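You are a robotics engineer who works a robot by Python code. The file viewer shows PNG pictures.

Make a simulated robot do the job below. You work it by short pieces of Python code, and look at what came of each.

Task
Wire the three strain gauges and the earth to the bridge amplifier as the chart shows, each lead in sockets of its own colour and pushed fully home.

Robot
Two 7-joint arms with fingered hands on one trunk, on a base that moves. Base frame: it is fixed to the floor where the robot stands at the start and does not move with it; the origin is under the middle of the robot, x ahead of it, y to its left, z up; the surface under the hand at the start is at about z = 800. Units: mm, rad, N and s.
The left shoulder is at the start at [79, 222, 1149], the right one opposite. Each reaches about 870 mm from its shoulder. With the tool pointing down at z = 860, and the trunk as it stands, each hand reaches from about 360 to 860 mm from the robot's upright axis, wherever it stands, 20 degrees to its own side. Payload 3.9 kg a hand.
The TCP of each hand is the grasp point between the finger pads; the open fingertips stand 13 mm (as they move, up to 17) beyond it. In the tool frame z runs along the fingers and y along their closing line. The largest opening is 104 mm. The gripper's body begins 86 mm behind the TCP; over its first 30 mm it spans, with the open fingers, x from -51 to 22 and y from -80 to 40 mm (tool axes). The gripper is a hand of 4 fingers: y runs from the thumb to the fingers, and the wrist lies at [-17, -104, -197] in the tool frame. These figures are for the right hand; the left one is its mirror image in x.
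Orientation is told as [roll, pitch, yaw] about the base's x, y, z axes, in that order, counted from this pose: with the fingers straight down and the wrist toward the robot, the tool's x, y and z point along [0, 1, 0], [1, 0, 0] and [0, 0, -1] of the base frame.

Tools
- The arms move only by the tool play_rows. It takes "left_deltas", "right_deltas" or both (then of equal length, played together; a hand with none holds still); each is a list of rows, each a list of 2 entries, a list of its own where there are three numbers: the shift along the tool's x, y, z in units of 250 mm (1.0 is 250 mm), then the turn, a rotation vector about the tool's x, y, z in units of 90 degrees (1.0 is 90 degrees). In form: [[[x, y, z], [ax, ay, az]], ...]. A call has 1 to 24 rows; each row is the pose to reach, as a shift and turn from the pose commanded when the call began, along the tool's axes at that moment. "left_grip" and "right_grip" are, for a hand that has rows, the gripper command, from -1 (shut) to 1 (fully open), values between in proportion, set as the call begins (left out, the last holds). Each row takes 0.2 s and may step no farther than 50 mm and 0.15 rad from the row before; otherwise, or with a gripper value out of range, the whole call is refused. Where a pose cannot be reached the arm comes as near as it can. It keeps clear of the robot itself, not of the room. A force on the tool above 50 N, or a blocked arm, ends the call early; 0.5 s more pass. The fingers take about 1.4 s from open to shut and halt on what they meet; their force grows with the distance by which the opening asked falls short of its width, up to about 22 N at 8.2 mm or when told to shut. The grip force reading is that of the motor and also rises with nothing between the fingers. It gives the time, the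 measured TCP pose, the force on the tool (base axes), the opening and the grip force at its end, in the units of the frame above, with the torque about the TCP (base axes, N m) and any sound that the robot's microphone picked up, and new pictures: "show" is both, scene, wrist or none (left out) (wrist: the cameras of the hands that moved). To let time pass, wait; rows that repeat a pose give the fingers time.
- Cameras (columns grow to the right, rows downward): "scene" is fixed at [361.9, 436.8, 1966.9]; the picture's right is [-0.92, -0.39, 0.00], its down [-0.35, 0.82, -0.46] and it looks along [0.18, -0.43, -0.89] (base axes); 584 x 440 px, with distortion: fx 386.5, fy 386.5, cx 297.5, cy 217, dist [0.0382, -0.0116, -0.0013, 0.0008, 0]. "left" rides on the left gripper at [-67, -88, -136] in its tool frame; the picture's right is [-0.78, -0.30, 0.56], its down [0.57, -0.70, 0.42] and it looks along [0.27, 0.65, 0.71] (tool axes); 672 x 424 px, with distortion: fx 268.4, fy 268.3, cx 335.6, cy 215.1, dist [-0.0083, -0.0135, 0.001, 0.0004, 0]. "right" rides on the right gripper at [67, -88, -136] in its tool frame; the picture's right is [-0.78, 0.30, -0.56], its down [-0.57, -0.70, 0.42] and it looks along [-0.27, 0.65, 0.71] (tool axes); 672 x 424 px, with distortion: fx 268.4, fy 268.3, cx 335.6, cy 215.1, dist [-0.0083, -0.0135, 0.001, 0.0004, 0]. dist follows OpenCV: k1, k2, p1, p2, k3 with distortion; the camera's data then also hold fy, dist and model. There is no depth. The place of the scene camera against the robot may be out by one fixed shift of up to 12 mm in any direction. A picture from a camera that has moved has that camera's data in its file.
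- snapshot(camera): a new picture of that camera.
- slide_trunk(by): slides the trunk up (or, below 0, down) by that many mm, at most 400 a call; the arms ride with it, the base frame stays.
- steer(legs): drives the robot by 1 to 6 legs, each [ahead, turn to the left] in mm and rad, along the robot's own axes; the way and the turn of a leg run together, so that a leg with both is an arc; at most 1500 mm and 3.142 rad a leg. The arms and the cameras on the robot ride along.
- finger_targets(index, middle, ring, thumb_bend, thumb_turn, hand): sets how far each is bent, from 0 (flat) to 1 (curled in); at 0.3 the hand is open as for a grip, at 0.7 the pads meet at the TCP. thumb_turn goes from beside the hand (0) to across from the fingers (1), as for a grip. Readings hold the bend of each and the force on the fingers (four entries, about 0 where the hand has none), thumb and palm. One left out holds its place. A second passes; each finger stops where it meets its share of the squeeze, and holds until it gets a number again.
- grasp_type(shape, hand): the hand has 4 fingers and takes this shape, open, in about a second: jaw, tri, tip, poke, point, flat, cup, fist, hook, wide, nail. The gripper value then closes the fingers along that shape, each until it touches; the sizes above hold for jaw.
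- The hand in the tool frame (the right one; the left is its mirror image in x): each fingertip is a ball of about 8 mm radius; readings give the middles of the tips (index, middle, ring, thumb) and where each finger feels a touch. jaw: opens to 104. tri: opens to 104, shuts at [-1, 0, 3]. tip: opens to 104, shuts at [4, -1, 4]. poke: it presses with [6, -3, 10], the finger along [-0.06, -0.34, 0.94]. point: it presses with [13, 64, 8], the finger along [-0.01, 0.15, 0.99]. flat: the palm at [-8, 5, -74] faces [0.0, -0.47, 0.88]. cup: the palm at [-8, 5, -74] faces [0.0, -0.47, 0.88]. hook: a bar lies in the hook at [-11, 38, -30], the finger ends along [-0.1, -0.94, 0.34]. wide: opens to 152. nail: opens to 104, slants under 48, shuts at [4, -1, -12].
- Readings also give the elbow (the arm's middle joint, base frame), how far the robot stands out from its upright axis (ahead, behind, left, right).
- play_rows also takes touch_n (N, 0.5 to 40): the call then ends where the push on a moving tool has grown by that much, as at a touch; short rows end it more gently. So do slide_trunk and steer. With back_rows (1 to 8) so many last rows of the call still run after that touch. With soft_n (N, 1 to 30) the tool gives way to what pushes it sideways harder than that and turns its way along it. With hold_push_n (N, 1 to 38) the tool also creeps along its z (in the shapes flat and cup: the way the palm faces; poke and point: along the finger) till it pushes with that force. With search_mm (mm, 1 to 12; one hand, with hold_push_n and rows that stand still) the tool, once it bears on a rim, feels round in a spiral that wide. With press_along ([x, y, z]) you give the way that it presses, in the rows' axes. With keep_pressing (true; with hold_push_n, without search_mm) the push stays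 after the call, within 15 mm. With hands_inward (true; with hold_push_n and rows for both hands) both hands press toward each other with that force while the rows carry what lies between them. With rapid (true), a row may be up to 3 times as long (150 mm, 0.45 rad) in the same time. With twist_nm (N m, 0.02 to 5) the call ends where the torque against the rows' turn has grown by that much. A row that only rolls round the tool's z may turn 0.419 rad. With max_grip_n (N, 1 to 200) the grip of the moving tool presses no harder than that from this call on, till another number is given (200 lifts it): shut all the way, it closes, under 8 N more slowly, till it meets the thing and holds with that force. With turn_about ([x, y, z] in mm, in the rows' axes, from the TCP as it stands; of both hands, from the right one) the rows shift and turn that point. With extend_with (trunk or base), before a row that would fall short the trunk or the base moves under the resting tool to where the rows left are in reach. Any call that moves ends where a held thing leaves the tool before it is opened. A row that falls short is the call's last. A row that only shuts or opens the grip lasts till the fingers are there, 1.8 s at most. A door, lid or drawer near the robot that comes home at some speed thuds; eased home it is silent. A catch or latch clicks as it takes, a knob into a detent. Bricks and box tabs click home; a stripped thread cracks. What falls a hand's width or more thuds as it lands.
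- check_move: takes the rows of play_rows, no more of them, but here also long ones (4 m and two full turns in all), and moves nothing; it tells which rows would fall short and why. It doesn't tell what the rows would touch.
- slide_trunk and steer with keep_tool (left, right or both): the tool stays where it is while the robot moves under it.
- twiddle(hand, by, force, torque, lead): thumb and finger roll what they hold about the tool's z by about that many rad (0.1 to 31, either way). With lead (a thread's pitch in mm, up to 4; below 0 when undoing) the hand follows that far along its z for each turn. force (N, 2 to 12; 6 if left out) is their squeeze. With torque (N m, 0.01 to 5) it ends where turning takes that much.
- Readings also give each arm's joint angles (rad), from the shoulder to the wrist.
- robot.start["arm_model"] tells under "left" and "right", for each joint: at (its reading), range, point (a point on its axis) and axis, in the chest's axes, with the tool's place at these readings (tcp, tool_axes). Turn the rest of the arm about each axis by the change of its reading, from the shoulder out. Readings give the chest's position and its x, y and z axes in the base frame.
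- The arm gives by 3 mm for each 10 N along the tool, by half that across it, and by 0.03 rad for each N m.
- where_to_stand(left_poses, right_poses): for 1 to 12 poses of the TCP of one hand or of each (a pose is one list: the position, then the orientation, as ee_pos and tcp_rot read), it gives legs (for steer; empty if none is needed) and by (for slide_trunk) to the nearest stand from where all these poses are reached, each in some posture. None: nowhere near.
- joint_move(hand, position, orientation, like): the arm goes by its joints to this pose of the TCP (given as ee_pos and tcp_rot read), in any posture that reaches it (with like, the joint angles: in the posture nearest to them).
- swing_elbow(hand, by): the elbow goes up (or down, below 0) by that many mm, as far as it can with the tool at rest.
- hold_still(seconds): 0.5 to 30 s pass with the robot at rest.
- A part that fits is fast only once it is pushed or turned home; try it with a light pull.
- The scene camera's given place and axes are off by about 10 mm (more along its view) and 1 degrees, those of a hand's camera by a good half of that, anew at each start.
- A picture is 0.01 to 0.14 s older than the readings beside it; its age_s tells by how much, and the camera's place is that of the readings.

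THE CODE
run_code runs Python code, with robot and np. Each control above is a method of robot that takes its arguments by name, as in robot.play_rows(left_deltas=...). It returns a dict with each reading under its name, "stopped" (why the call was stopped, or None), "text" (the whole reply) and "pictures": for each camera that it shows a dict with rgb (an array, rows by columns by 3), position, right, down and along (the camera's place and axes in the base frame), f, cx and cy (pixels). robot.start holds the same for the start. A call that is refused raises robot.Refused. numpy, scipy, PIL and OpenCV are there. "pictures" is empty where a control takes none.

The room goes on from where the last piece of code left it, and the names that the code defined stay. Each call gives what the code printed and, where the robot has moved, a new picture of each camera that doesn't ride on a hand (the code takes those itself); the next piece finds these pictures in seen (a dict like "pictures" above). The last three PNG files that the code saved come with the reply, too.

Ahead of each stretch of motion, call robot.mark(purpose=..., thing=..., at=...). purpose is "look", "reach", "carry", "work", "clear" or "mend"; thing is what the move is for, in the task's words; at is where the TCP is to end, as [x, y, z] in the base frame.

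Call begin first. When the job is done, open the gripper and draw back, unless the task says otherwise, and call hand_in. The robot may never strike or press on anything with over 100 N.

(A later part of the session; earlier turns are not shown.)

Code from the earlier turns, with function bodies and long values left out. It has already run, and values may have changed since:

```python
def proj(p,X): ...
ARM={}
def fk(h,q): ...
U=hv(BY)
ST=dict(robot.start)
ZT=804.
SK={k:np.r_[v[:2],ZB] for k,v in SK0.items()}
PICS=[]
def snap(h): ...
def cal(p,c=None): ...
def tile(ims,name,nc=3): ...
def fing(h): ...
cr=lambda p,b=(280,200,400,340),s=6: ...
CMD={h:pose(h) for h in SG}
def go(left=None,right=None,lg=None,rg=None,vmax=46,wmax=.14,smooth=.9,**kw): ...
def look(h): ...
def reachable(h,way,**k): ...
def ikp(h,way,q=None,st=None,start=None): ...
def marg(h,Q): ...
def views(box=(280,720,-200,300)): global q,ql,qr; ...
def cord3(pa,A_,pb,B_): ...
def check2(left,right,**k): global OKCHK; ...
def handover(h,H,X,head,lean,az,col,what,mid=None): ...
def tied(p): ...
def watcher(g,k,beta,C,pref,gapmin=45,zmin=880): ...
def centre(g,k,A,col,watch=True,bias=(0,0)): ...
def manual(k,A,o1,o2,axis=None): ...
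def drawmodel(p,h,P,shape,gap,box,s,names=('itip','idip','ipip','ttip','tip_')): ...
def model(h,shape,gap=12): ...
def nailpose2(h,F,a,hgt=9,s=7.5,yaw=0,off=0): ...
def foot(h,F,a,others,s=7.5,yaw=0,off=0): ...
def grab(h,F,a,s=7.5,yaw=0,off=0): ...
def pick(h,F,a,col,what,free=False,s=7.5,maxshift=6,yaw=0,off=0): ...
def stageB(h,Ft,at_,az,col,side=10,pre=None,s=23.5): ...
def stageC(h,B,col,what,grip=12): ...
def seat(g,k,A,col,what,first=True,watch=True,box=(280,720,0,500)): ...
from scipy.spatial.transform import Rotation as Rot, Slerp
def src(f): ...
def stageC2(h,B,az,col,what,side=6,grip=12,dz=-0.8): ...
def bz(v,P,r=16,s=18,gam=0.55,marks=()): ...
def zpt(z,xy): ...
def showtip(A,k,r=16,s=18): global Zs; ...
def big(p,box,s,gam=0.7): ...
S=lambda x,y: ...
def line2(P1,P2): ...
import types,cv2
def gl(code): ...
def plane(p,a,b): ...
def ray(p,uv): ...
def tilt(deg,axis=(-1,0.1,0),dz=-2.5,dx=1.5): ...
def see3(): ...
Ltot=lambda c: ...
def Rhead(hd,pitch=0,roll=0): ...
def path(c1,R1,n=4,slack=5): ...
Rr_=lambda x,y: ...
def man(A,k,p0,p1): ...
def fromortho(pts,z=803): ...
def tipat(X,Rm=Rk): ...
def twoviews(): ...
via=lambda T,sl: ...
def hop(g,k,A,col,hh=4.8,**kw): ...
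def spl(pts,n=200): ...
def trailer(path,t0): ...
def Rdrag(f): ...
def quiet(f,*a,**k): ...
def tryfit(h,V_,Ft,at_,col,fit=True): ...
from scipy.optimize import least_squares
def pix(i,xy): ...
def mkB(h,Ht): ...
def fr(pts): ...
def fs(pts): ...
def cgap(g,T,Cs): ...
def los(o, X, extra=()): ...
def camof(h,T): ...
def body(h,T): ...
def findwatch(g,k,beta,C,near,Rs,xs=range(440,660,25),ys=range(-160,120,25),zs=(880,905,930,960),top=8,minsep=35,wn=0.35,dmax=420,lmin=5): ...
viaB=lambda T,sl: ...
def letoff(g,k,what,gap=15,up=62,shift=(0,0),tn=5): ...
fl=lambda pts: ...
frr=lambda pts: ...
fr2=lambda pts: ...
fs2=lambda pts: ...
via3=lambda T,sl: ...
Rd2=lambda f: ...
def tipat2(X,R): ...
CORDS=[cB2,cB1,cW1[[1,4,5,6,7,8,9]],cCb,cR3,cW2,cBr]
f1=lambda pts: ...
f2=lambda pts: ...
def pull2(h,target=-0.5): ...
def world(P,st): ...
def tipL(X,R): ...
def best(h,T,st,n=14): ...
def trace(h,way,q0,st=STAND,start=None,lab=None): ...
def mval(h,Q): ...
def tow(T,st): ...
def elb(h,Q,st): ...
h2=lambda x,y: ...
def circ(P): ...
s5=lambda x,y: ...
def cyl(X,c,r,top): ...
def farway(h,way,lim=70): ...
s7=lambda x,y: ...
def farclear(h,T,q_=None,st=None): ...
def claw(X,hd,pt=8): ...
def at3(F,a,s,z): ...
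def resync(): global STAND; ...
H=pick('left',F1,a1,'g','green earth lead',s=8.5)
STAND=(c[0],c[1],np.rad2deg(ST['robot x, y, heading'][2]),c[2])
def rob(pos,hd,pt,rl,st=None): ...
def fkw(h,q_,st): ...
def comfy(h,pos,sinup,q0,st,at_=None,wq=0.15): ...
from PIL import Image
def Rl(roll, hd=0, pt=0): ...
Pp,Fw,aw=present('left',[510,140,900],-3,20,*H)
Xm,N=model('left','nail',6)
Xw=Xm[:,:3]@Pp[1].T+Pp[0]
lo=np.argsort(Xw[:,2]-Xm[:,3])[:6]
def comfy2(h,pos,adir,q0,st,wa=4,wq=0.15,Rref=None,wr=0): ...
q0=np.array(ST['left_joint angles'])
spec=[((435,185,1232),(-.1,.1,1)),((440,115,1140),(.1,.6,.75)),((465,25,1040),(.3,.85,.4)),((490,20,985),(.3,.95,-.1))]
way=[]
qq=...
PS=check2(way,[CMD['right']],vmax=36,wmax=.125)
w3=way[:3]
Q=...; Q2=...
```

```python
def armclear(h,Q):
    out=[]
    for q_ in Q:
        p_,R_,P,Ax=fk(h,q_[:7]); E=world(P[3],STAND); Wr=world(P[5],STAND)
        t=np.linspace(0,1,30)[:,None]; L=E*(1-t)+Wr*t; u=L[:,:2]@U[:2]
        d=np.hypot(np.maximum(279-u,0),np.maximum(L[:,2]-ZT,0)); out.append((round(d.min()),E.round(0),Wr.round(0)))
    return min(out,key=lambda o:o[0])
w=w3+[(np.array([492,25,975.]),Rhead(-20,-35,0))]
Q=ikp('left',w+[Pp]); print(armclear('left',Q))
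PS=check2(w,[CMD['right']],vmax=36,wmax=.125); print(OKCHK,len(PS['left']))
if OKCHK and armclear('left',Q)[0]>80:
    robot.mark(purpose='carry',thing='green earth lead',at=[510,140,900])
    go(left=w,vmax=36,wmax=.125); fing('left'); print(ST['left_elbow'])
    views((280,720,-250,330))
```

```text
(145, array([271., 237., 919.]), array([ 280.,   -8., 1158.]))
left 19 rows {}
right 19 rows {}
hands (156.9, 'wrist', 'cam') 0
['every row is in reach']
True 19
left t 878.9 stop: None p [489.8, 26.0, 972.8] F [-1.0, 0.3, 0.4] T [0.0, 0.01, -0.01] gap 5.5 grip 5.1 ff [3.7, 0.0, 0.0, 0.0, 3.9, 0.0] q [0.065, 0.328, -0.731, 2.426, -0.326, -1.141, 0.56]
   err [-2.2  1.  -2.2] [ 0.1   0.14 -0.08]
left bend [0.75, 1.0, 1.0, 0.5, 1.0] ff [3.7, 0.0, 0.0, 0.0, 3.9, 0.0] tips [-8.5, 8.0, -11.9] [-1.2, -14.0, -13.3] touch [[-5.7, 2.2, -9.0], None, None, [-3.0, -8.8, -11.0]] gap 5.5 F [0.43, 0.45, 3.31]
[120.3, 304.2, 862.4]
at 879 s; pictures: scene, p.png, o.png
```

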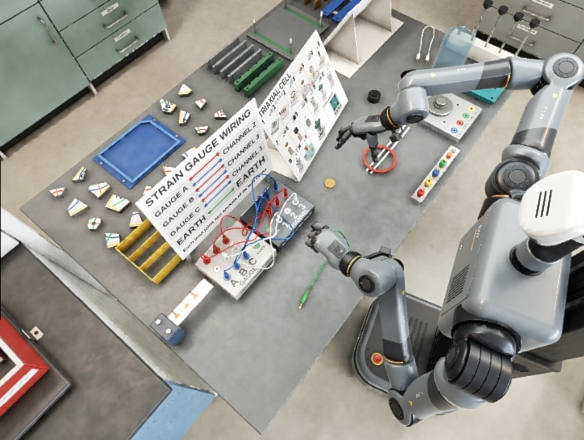

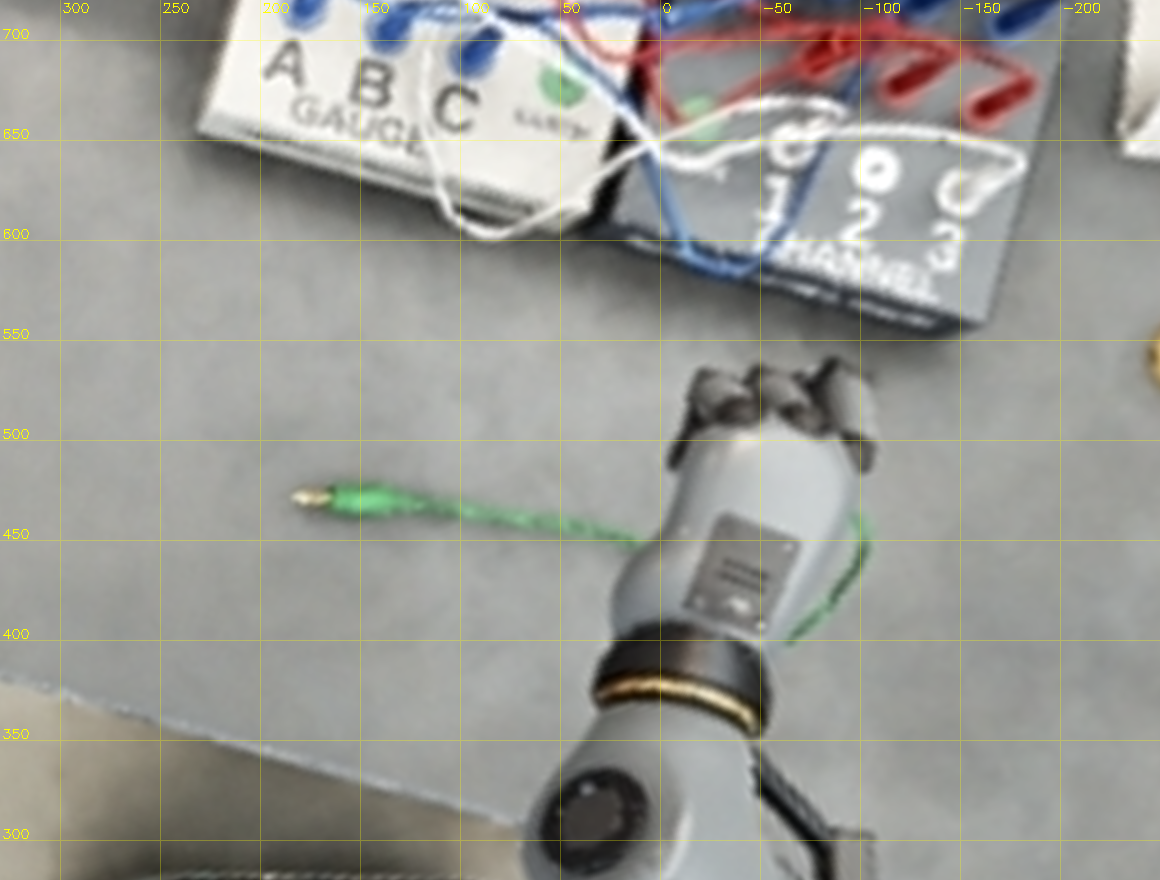

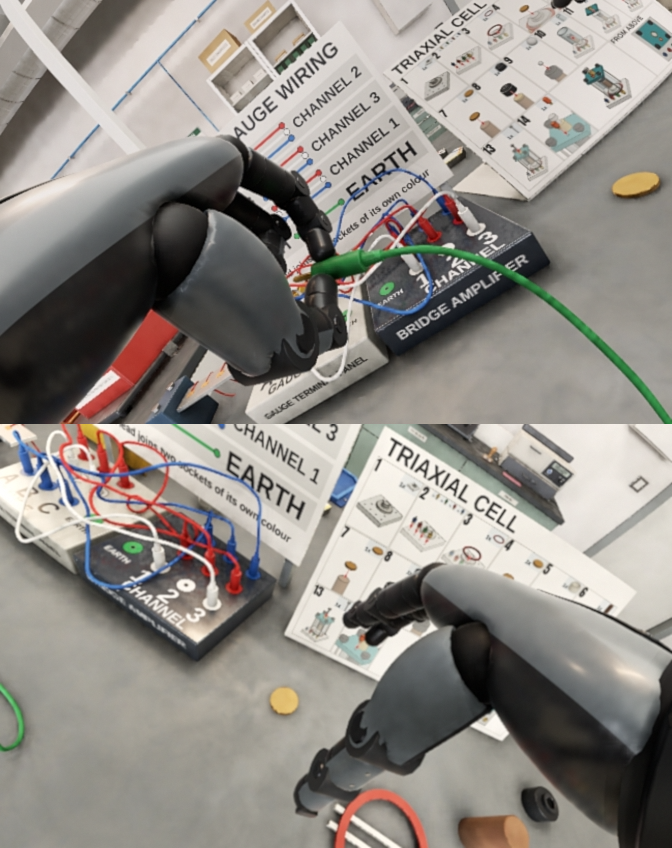

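```python
X=[510,140,900]
H2=handover('left',H,X,-3,20,34,'g','green earth plug, to the right hand',mid=[])
print(H2, ST['left_elbow'])
```

```text
left 14 rows {}
right 14 rows {}
hands (49.0, 'tip_', 'tn1') 13
['every row is in reach']
left t 882.2 stop: None p [510.9, 130.3, 900.7] F [-0.4, 0.5, -0.1] T [0.0, 0.01, 0.0] gap 5.3 grip 5.0 ff [3.5, 0.0, 0.0, 0.1, 3.5, 0.0] q [-0.077, 0.237, 0.07, 2.185, 1.117, -1.241, 0.85]
   err [-1.25  0.64  0.22] [-0.32  0.18  0.04]
right t 882.2 stop: None p [512.2, 103.4, 972.7] F [0.2, -0.8, -0.5] T [-0.03, 0.02, -0.03] gap 26.6 grip 0.1 ff [0.0, 0.0, 0.1, 0.1, 0.0, 0.1] q [1.484, 0.941, -1.34, 2.007, -2.349, 0.721, -1.745]
   err [ 0.34  0.55 -1.32] [-0.04  0.26  0.09]
left bend [0.75, 1.0, 1.0, 0.5, 1.0] ff [3.5, 0.0, 0.0, 0.1, 3.5, 0.0] tips [-8.5, 8.0, -11.9] [0.1, -13.7, -12.8] touch [[-5.2, 3.8, -8.7], None, None, [-2.1, -7.8, -10.4]] gap 5.3 F [0.43, 0.45, 3.31]

held F [ 2.94 -1.68 -9.  ] a [ 0.95  0.31 -0.1 ] tip [ 19.02   3.54 -10.76] theta -6.3 side 17.9 grip s None
plug axis [ 0.06  0.38 -0.92]
(array([ 2.94, -1.68, -9.  ]), array([ 0.95,  0.31, -0.1 ])) [83.1, 301.1, 856.5]
at 882 s; pictures: scene, p.png
```

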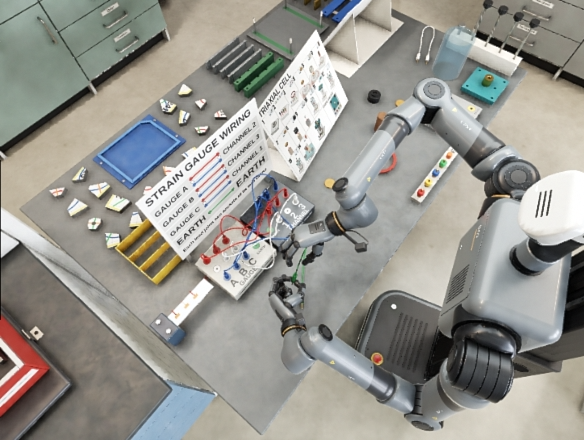

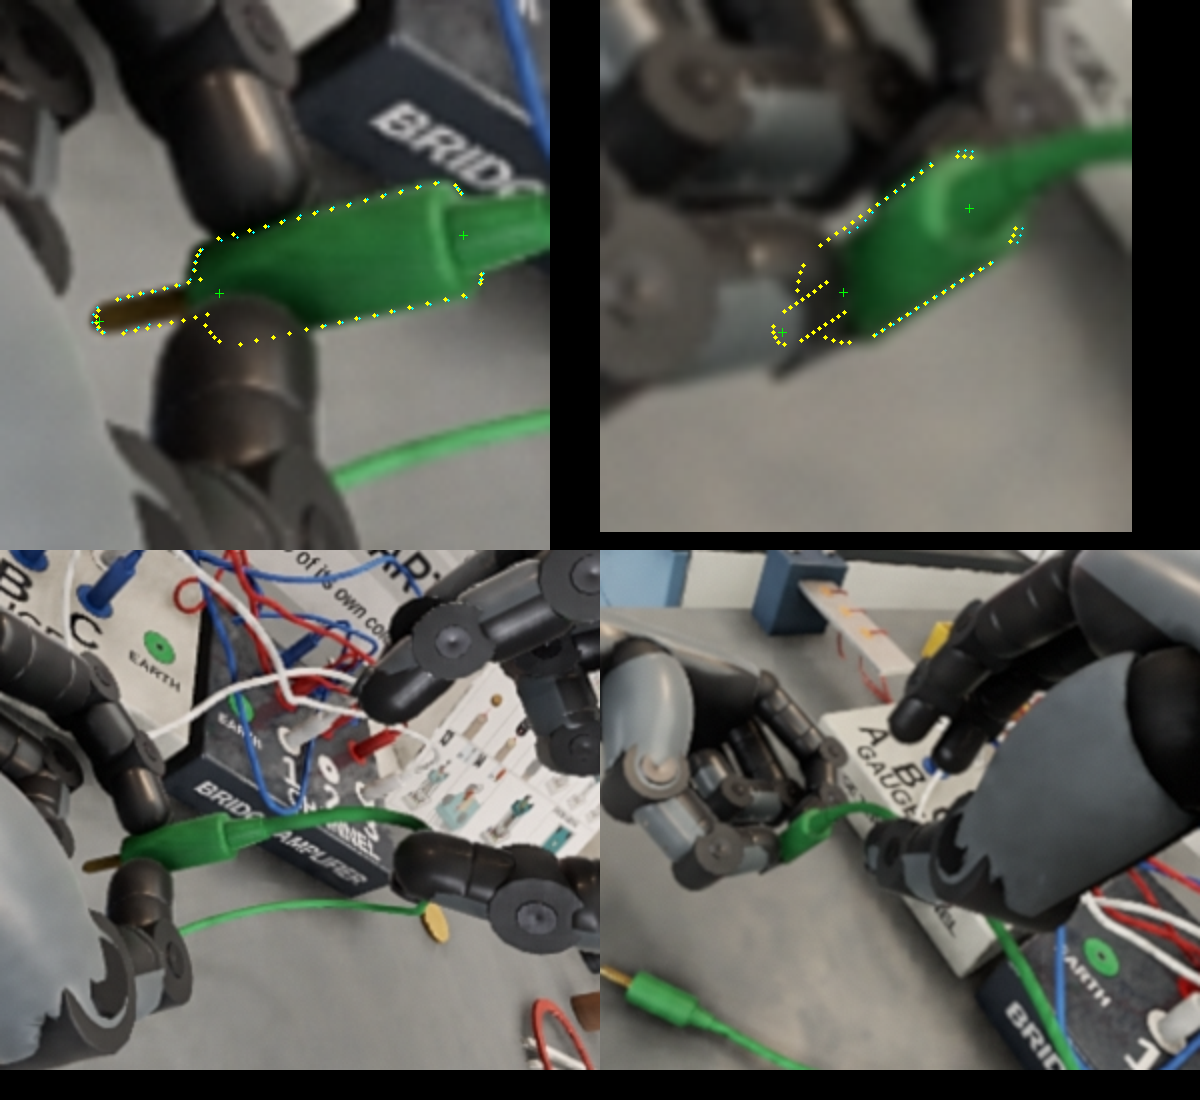

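```python
V_=look('left')
Image.fromarray(np.vstack([big(V_[0],(280,130,672,380),3),big(V_[1],(230,174,622,424),3)])).save('o.png')
```

```text
at 882 s; pictures: o.png
```

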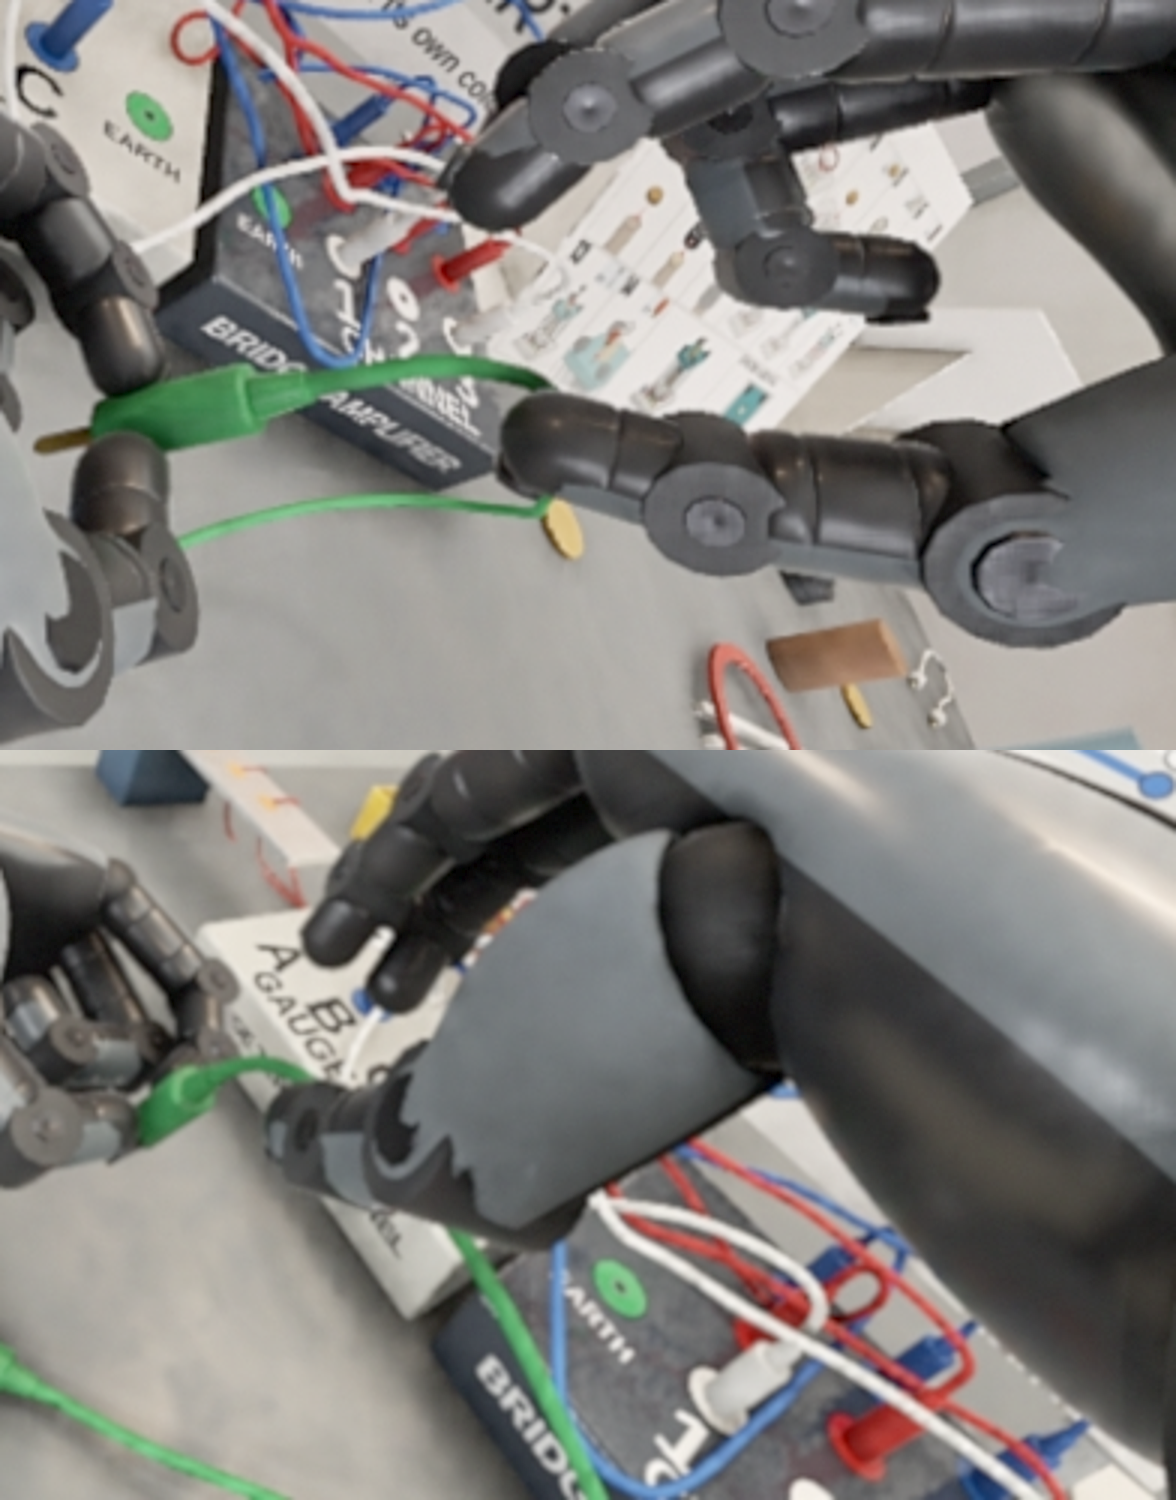

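```python
robot.mark(purpose='reach',thing='green earth plug',at=[510,130,920])
B=stageB('left',*H2,34,'g',s=22.5)
```

```text
gap [(2.9, 'itip', 'mn'), (3.9, 'itip', 'mtip')]
right t 883.5 stop: None p [504.6, 132.8, 925.6] F [-0.1, -0.4, 0.1] T [0.02, -0.03, 0.01] gap 26.6 grip 0.1 ff [0.0, 0.1, 0.1, 0.0, 0.1, 0.1] q [1.367, 0.801, -1.346, 2.011, -2.662, 0.808, -1.553]
   err [-0.06  2.19  0.29] [0.15 0.1  0.19]
left bend [0.75, 1.0, 1.0, 0.5, 1.0] ff [3.6, 0.1, 0.1, 0.0, 3.6, 0.0] tips [-8.5, 8.0, -11.9] [0.1, -13.7, -12.8] touch [[-5.5, 3.5, -8.9], None, None, [-2.2, -7.8, -11.0]] gap 5.2 F [0.43, 0.45, 3.31]
held F [ 4.34 -0.87 -7.93] a [ 0.95  0.32 -0.02] tip [20.46  4.49 -8.33] theta -1.4 side 18.4 grip s None
in placer [-5.36 -4.06 27.06] [-0.07 -0.2   0.98] off [-1.69 -0.78  1.1 ]
at 884 s; pictures: scene, o.png
```

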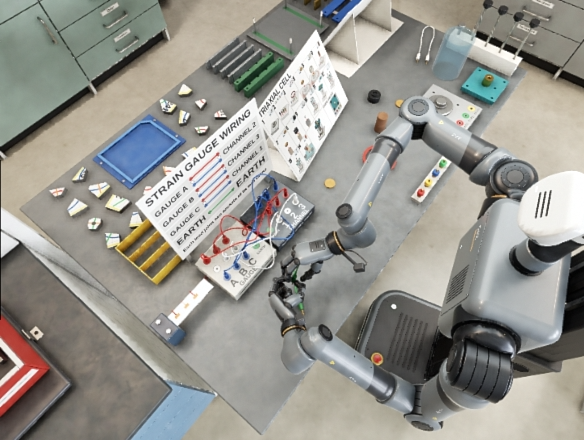

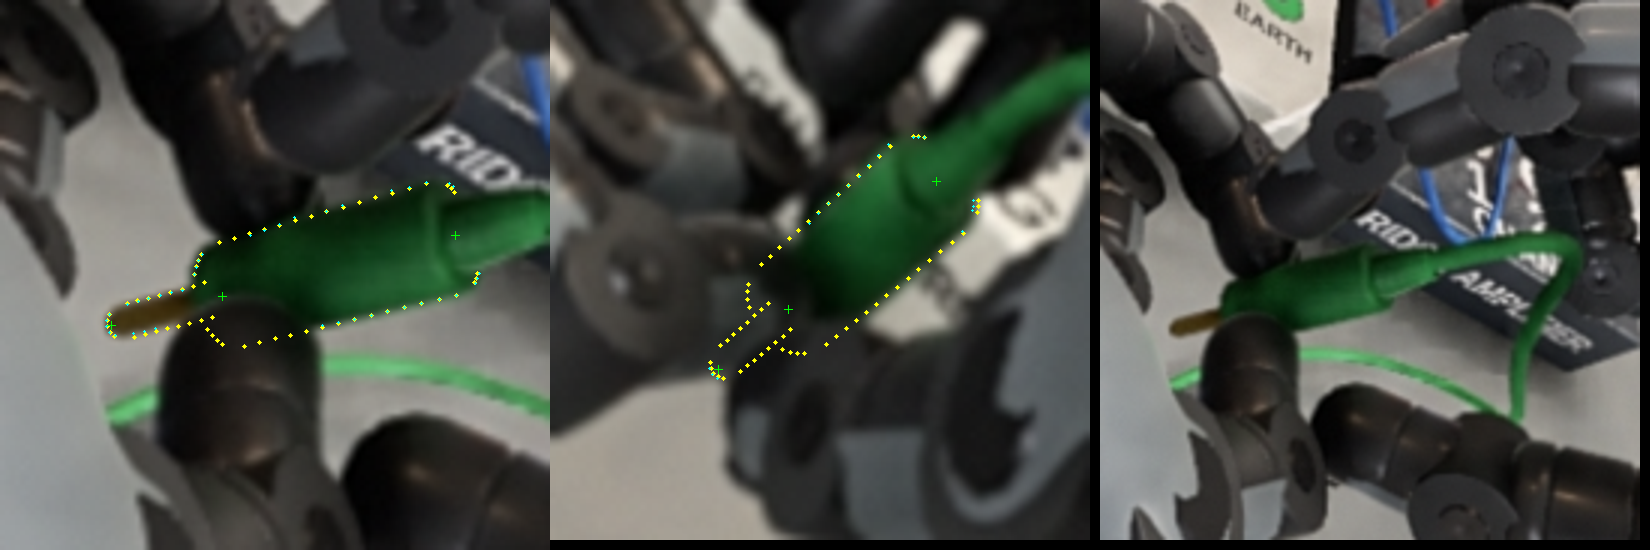

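```python
C=stageC('left',B,'g','green earth plug'); print(C)
```

```text
right bend [0.68, 0.7, 1.0, 0.69, 1.0] ff [6.0, 7.2, 0.0, 0.0, 10.4, 0.0] tips [6.8, 9.0, 4.7] [-0.2, -11.7, 3.6] touch [[3.0, 5.7, 3.3], [-7.1, 4.0, 5.2], None, [-1.0, -5.5, 4.4]] gap 0.9 F [0.61, -0.02, 1.34]
left bend [0.75, 0.98, 0.99, 0.5, 1.0] ff [2.3, 0.1, 0.0, 0.1, 2.8, 0.0] tips [-8.5, 8.0, -11.9] [0.1, -13.7, -12.8] touch [[-7.3, 2.0, -9.1], None, None, [-2.8, -9.3, -10.0]] gap 6.2 F [-0.51, -0.02, -1.57]
right bend [0.69, 0.7, 1.0, 0.68, 1.0] ff [7.1, 7.4, 0.1, 0.0, 12.9, 0.0] tips [7.2, 8.4, 4.3] [-0.2, -11.7, 3.6] touch [[2.8, 5.4, 3.9], [-7.0, 4.0, 3.7], None, [0.2, -4.4, 2.7]] gap 1.3 F [0.61, -0.02, 1.34]
held F [-2.02 -2.09 25.1 ] a [-0.04 -0.12  0.99] tip [-2.68 -4.11 41.97] theta 87.7 side -6.8 grip s 21.3
(array([-2.02, -2.09, 25.1 ]), array([-0.04, -0.12,  0.99]))
at 889 s; pictures: scene, o.png
```

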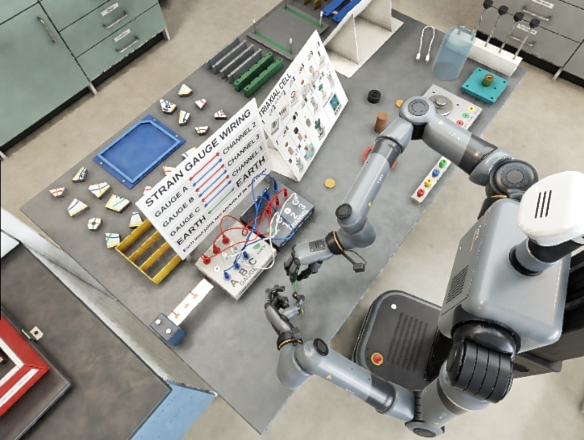

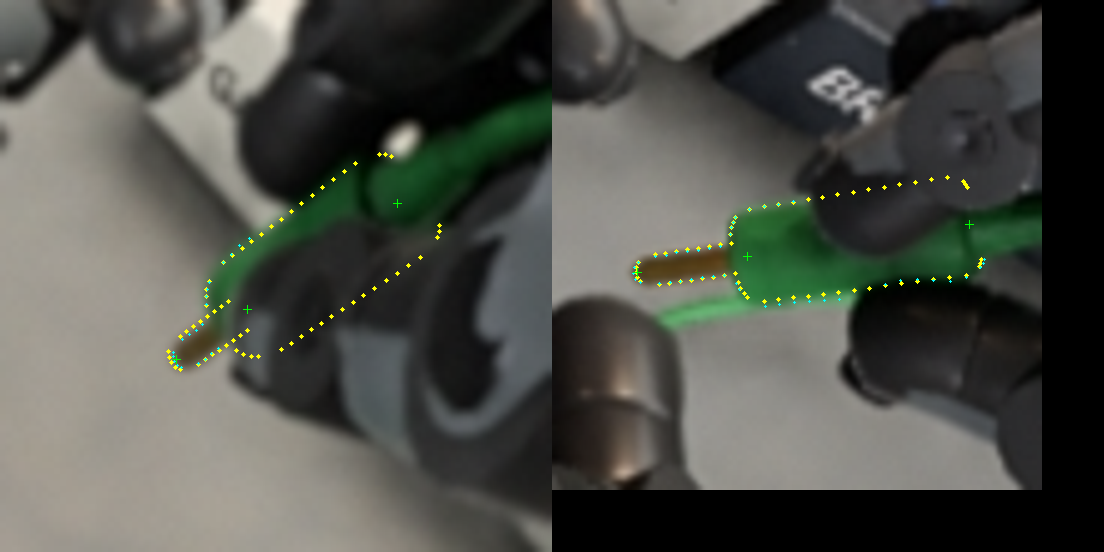

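```python
for i,c in enumerate(CORDS): print(i,np.array(c)[:,:3].round(0).tolist())
print([(p_['id'],p_['cam'],round(p_['t'])) for p_ in PICS[-16:]])
ql=tied(snap('left')); qr=tied(snap('right'))
tile([cr(ql,(0,0,672,424),1),cr(qr,(0,0,672,424),1)],'o.png',2)
```

```text
0 [[698.0, 187.0, 906.0], [688.0, 163.0, 905.0], [685.0, 147.0, 903.0], [683.0, 120.0, 904.0], [686.0, 91.0, 903.0], [689.0, 60.0, 909.0]]
1 [[689.0, 137.0, 894.0], [686.0, 106.0, 903.0], [687.0, 80.0, 906.0], [690.0, 53.0, 913.0], [696.0, 15.0, 928.0], [711.0, -22.0, 952.0], [725.0, -49.0, 955.0], [744.0, -104.0, 946.0], [707.0, -127.0, 947.0], [759.0, -159.0, 880.0]]
2 [[708.0, 106.0, 912.0], [596.0, 98.0, 847.0], [600.0, 80.0, 849.0], [620.0, 48.0, 870.0], [635.0, 11.0, 890.0], [640.0, -23.0, 905.0], [641.0, -39.0, 905.0]]
3 [[681.0, 106.0, 890.0], [676.0, 89.0, 901.0], [660.0, 55.0, 885.0], [630.0, 28.0, 872.0], [598.0, 6.0, 858.0], [584.0, -8.0, 848.0], [590.0, -35.0, 850.0], [625.0, -62.0, 868.0], [670.0, -78.0, 890.0], [705.0, -78.0, 902.0], [718.0, -72.0, 890.0]]
4 [[658.0, -142.0, 882.0], [654.0, -132.0, 899.0], [663.0, -113.0, 896.0], [666.0, -88.0, 894.0], [667.0, -60.0, 890.0], [659.0, -25.0, 887.0], [648.0, 18.0, 885.0], [652.0, 37.0, 902.0], [682.0, 44.0, 920.0]]
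5 [[733.0, 135.0, 890.0], [727.0, 140.0, 912.0], [705.0, 130.0, 915.0], [683.0, 114.0, 910.0], [645.0, 64.0, 895.0], [617.0, 27.0, 890.0], [626.0, -28.0, 900.0], [631.0, -74.0, 905.0], [622.0, -110.0, 908.0], [615.0, -130.0, 890.0]]
6 [[773.0, 124.0, 890.0], [770.0, 110.0, 915.0], [750.0, 75.0, 925.0], [700.0, 45.0, 922.0], [682.0, 44.0, 920.0]]
[(554, 'scene', 864), (555, 'left', 864), (556, 'right', 864), (557, 'scene', 872), (558, 'right', 872), (559, 'scene', 879), (560, 'left', 879), (561, 'right', 879), (562, 'left', 882), (563, 'right', 882), (564, 'left', 882), (565, 'right', 882), (566, 'left', 884), (567, 'right', 884), (568, 'right', 889), (569, 'left', 889)]
at 889 s; pictures: o.png
```

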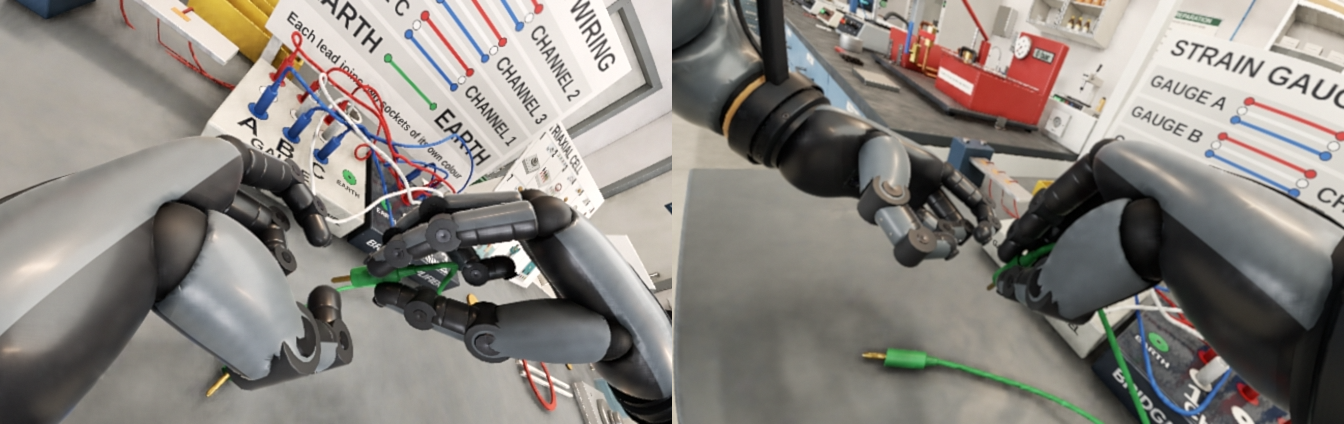

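```python
def ovc(p_,box,s,Cs=None,marks=()):
    im=big(p_,box,s).copy(); cols=[(0,255,255),(255,0,255),(255,128,0),(0,255,0),(255,255,0),(0,0,0),(128,0,255),(255,255,255),(255,0,0)]
    for i,c in enumerate(CORDS if Cs is None else Cs):
        uv=(proj(p_,np.array(c)[:,:3])+.5-box[:2])*s
        for u_ in uv: cv2.circle(im,(int(u_[0]),int(u_[1])),4,cols[i%9],-1)
        cv2.polylines(im,[uv.astype(np.int32)],False,cols[i%9],1)
    for m_ in marks:
        u_=(proj(p_,np.array(m_,float))+.5-box[:2])*s; u_=np.ravel(u_); cv2.drawMarker(im,(int(u_[0]),int(u_[1])),(255,0,255),0,10,2)
    return im
pa=tied(cal(PICS[564])); pb=tied(cal(PICS[565])); pc=tied(cal(PICS[561])); pd=tied(cal(PICS[560])); ps=cal(PICS[559])
for p_ in (pa,pb,pc,pd,ps): print(proj(p_,SK['Eg']).round(0),np.array(p_['position']).round(0))
tile([ovc(pa,(270,90,450,270),5),ovc(pb,(380,280,560,424),5),ovc(pc,(20,20,200,200),5),ovc(pd,(310,180,490,360),5)],'o.png',2)
tile([ovc(ps,(215,180,315,280),9),big(ps,(215,180,315,280),9)],'s.png',2)
```

```text
[370. 198.] [ 456.  230. 1017.]
[436. 353.] [ 379.   68. 1081.]
[132. 123.] [ 391. -232. 1146.]
[386. 288.] [ 339.   12. 1029.]
[270. 230.] [ 366.  445. 1960.]
at 889 s; pictures: o.png, s.png
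```

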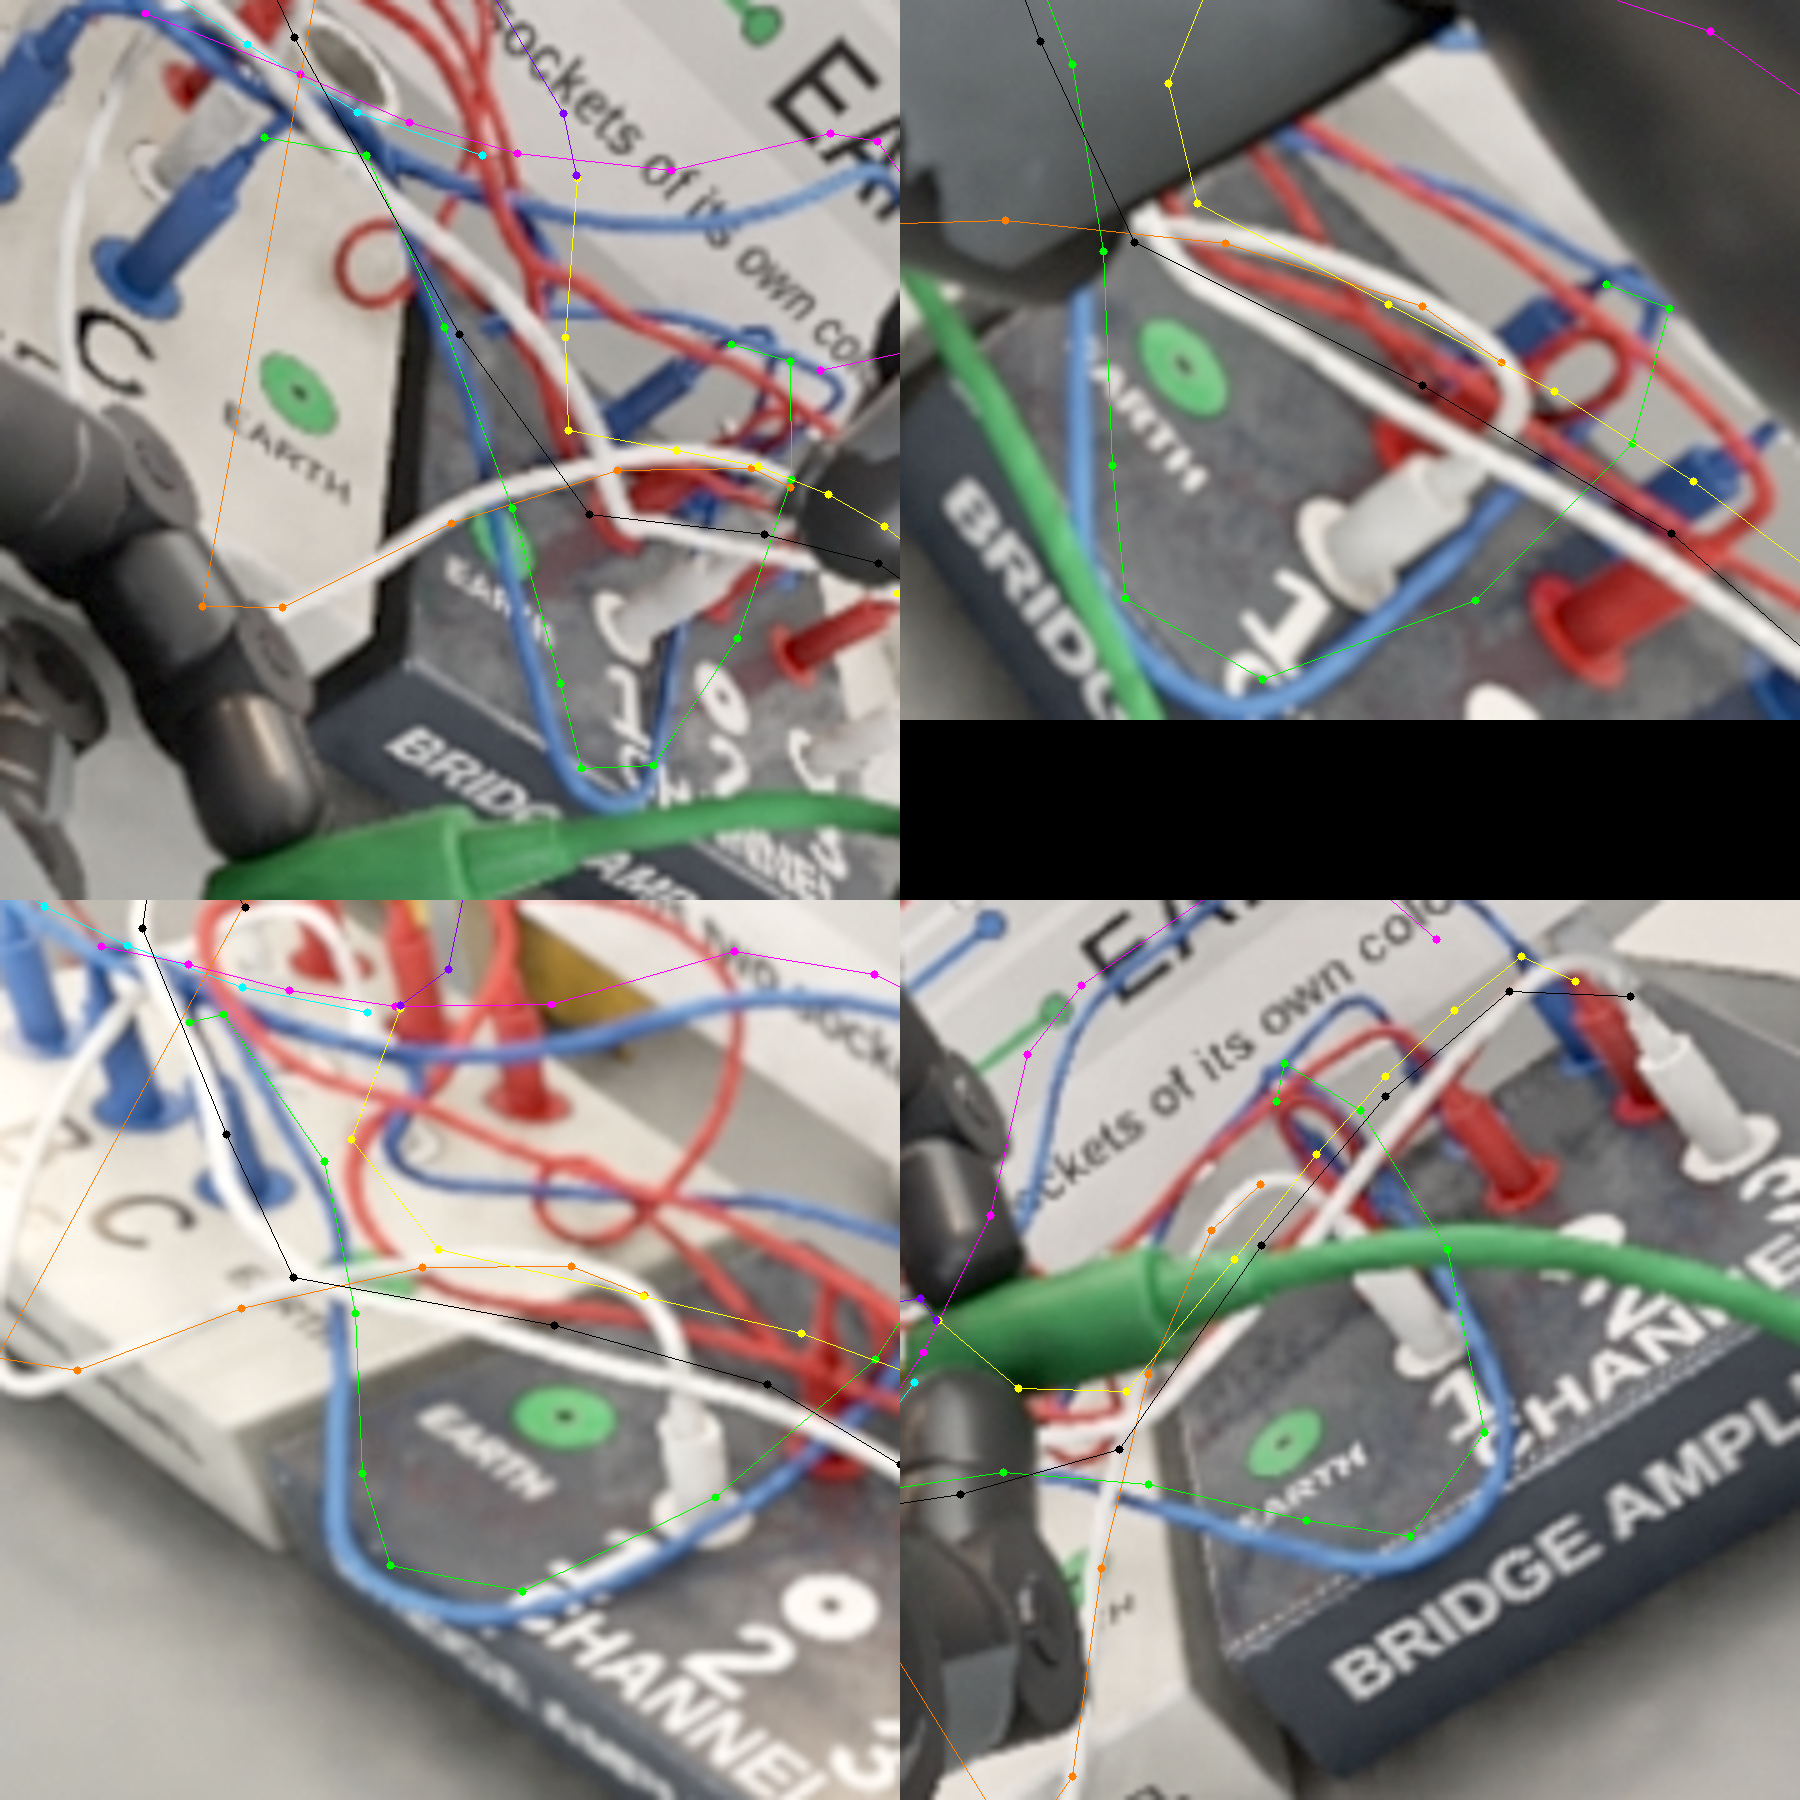

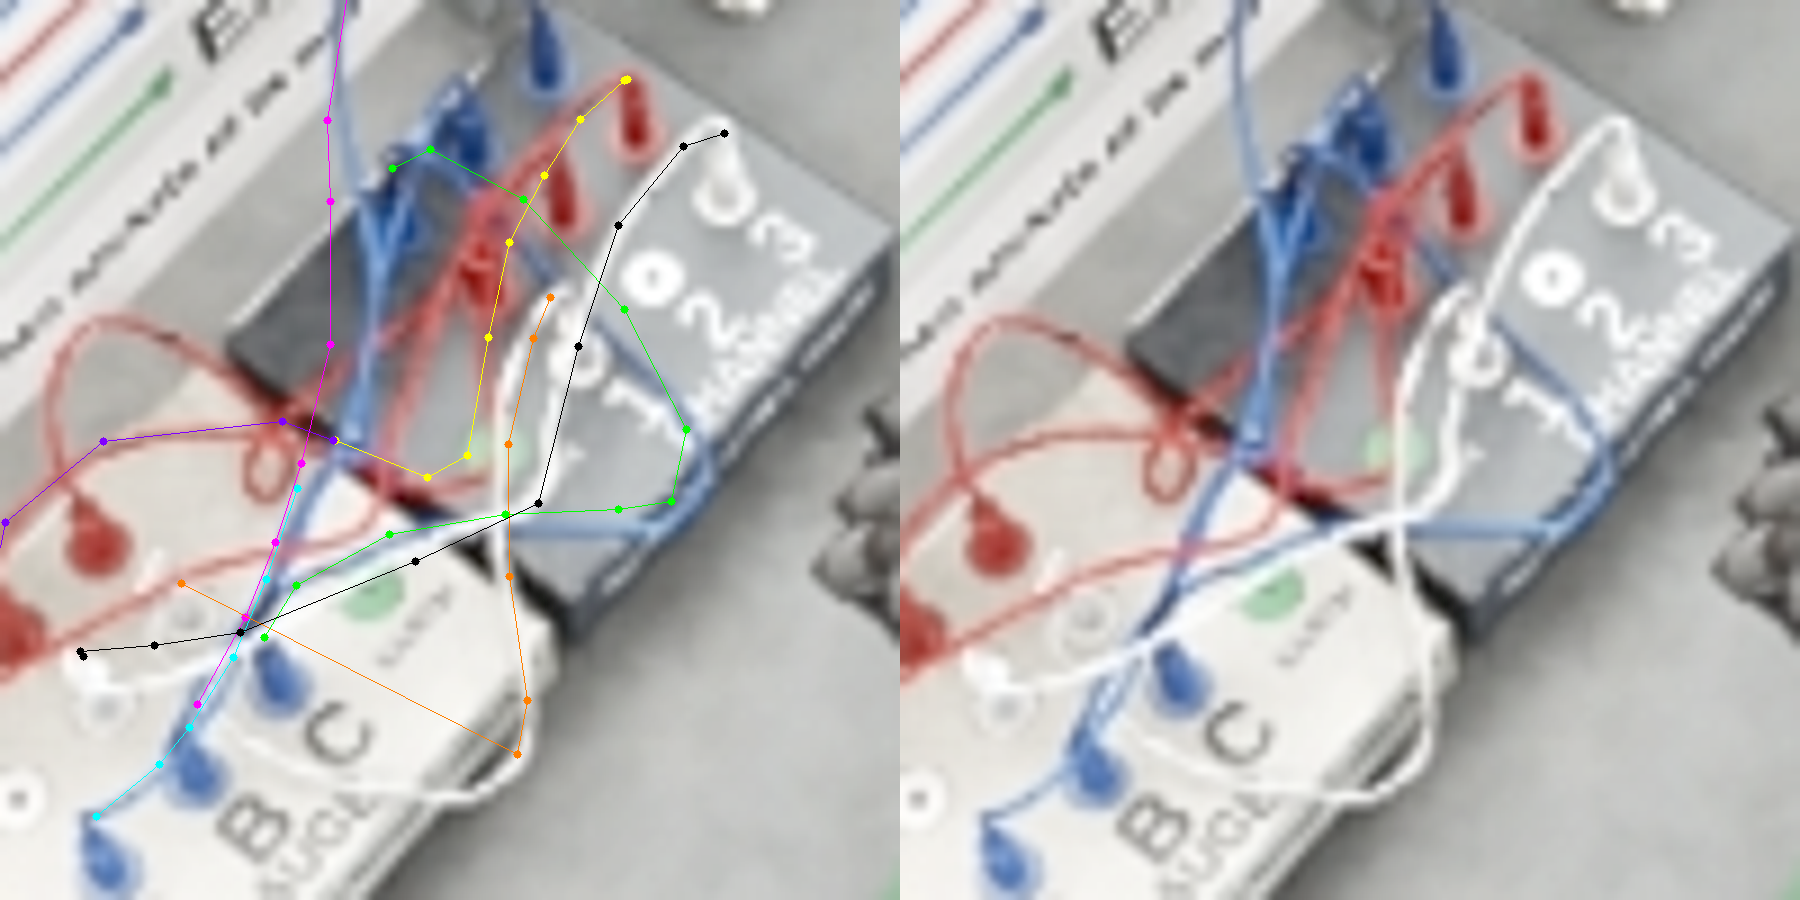

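```python
fa=lambda L:[(270+x/5-.5,90+y/5-.5) for x,y in L]
fb=lambda L:[(380+(x-900)/5-.5,280+y/5-.5) for x,y in L]
fc=lambda L:[(20+x/5-.5,20+(y-900)/5-.5) for x,y in L]
fd=lambda L:[(310+(x-900)/5-.5,180+(y-900)/5-.5) for x,y in L]
fs=lambda L:[(215+(x-900)/9-.5,180+y/9-.5) for x,y in L]
np.set_printoptions(suppress=True,precision=1)
wC=cord3(pa,fa([(300,605),(380,560),(450,510),(510,482),(560,465),(620,455),(680,452),(780,460)]),pc,fc([(0,1370),(30,1385),(130,1335),(260,1285),(400,1258),(550,1260),(600,1275),(640,1300),(680,1370)])); print('wC',wC)
wC2=cord3(pc,fc([(30,1385),(130,1335),(260,1285),(400,1258),(480,1255),(550,1260),(640,1300)]),ps,fs([(1300,795),(1370,797),(1420,760),(1425,680),(1402,580),(1398,450),(1410,370),(1440,310),(1465,290)])); print('wC2',wC2)
wB=cord3(pa,fa([(330,150),(430,230),(520,320),(590,420),(625,515),(720,540),(800,560)]),pc,fc([(140,900),(150,960),(200,1080),(225,1190),(250,1245),(290,1275),(400,1305),(550,1350),(750,1410),(900,1470)])); print('wB',wB)
wB2=cord3(pc,fc([(150,960),(200,1080),(225,1190),(290,1275),(400,1305),(550,1350),(750,1410),(880,1462)]),ps,fs([(1000,690),(1080,675),(1180,615),(1300,555),(1400,515),(1445,490),(1452,400),(1485,310),(1520,230),(1570,160),(1612,122)])); print('wB2',wB2)
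rB=cord3(pc,fc([(500,990),(450,1085),(400,1110),(355,1180),(380,1260),(440,1305),(520,1315),(600,1325),(720,1350)]),ps,fs([(1130,405),(1200,440),(1270,480),(1330,495),(1380,485),(1392,450),(1385,370),(1380,300),(1385,220),(1440,145),(1520,80)])); print('rB',rB)
rA=cord3(pc,fc([(210,930),(240,1020),(330,1080),(480,1130),(650,1210),(780,1330)]),ps,fs([(930,650),(1040,590),(1140,555),(1240,540),(1280,510),(1290,440),(1320,350),(1360,260),(1400,190),(1450,140)])); print('rA',rA)
bC=cord3(pa,fa([(380,200),(440,330),(480,460),(510,600),(550,730),(610,803),(660,780),(675,660)]),pc,fc([(170,990),(230,1050),(310,1180),(340,1280),(338,1400),(338,1530),(380,1590),(470,1615),(580,1595),(700,1530),(820,1450),(890,1400)])); print('bC',bC)
```

```text
wC [[599.1  77.9 852.6   0.1]
 [608.5  64.1 863.1   0. ]
 [621.   49.8 872.    0. ]
 [629.6  36.1 878.9   0.3]
 [673.9 -19.9 856.    0. ]
 [640.1   9.4 890.9   0. ]
 [657.  -23.4 888.5   0. ]
 [641.4 -29.5 907.7   3.4]]
wC2 [[606.5 107.9 826.    0. ]
 [607.4  68.9 859.4   0.4]
 [623.7  44.7 875.6   0.1]
 [636.3  17.  889.5   0.3]
 [641.3   0.8 895.4   0.2]
 [643.9 -14.9 900.6   0. ]
 [642.5 -37.1 902.    0. ]]
wB [[671.1  99.1 900.5   0.1]
 [655.8  79.9 905.4   0.1]
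 [640.   60.9 907.7   0.2]
 [623.4  43.6 906.3   0.1]
 [645.5 -17.2 872.3   0. ]
 [601.7  15.6 910.5   0. ]
 [593.3   7.5 921.1   0. ]]
wB2 [[ 672.1  101.8  910.9    0.1]
 [ 644.6   65.7  907.9    0.1]
 [ 612.2   31.   912.4    0. ]
 [ 615.5   24.2  893.7    1.6]
 [ 622.4    6.9  889.7    0.1]
 [ 764.6   96.5  741.8    0.1]
 [ 632.2  -68.5  893.9    0.1]
 [ 626.5 -102.7  901.3    0. ]]
rB [[713.4  43.5 912.9   0.1]
 [688.8  41.5 898.7   0.1]
 [673.8  43.3 897.5   0. ]
 [635.4  22.3 907.2   0.1]
 [639.5  25.7 883.    0.5]
 [643.3  17.1 872.2   0.1]
 [648.4   0.4 874.9   0.1]
 [696.7  18.6 833.8   0.1]
 [668.8 -37.1 871.7   0.1]]
rA [[673.9  83.6 924.4   0.2]
 [666.1  72.4 911.    1.1]
 [683.   70.5 889.2   0.1]
 [670.7  19.6 904.8   0.1]
 [676.9 -16.9 898.1   0.3]
 [685.1 -43.5 871.7   0.1]]
bC [[669.5  83.8 897.8   0.1]
 [656.1  58.7 886.4   0.1]
 [714.7 -42.1 814.    0. ]
 [613.3  22.4 861.5   0. ]
 [609.3 -28.6 826.7   0.2]
 [575.3 -12.7 850.2   0. ]
 [573.8 -10.6 866.    0. ]
 [592.3  -0.3 883.9   0. ]]
at 889 s; pictures: none, as the robot has not moved
```

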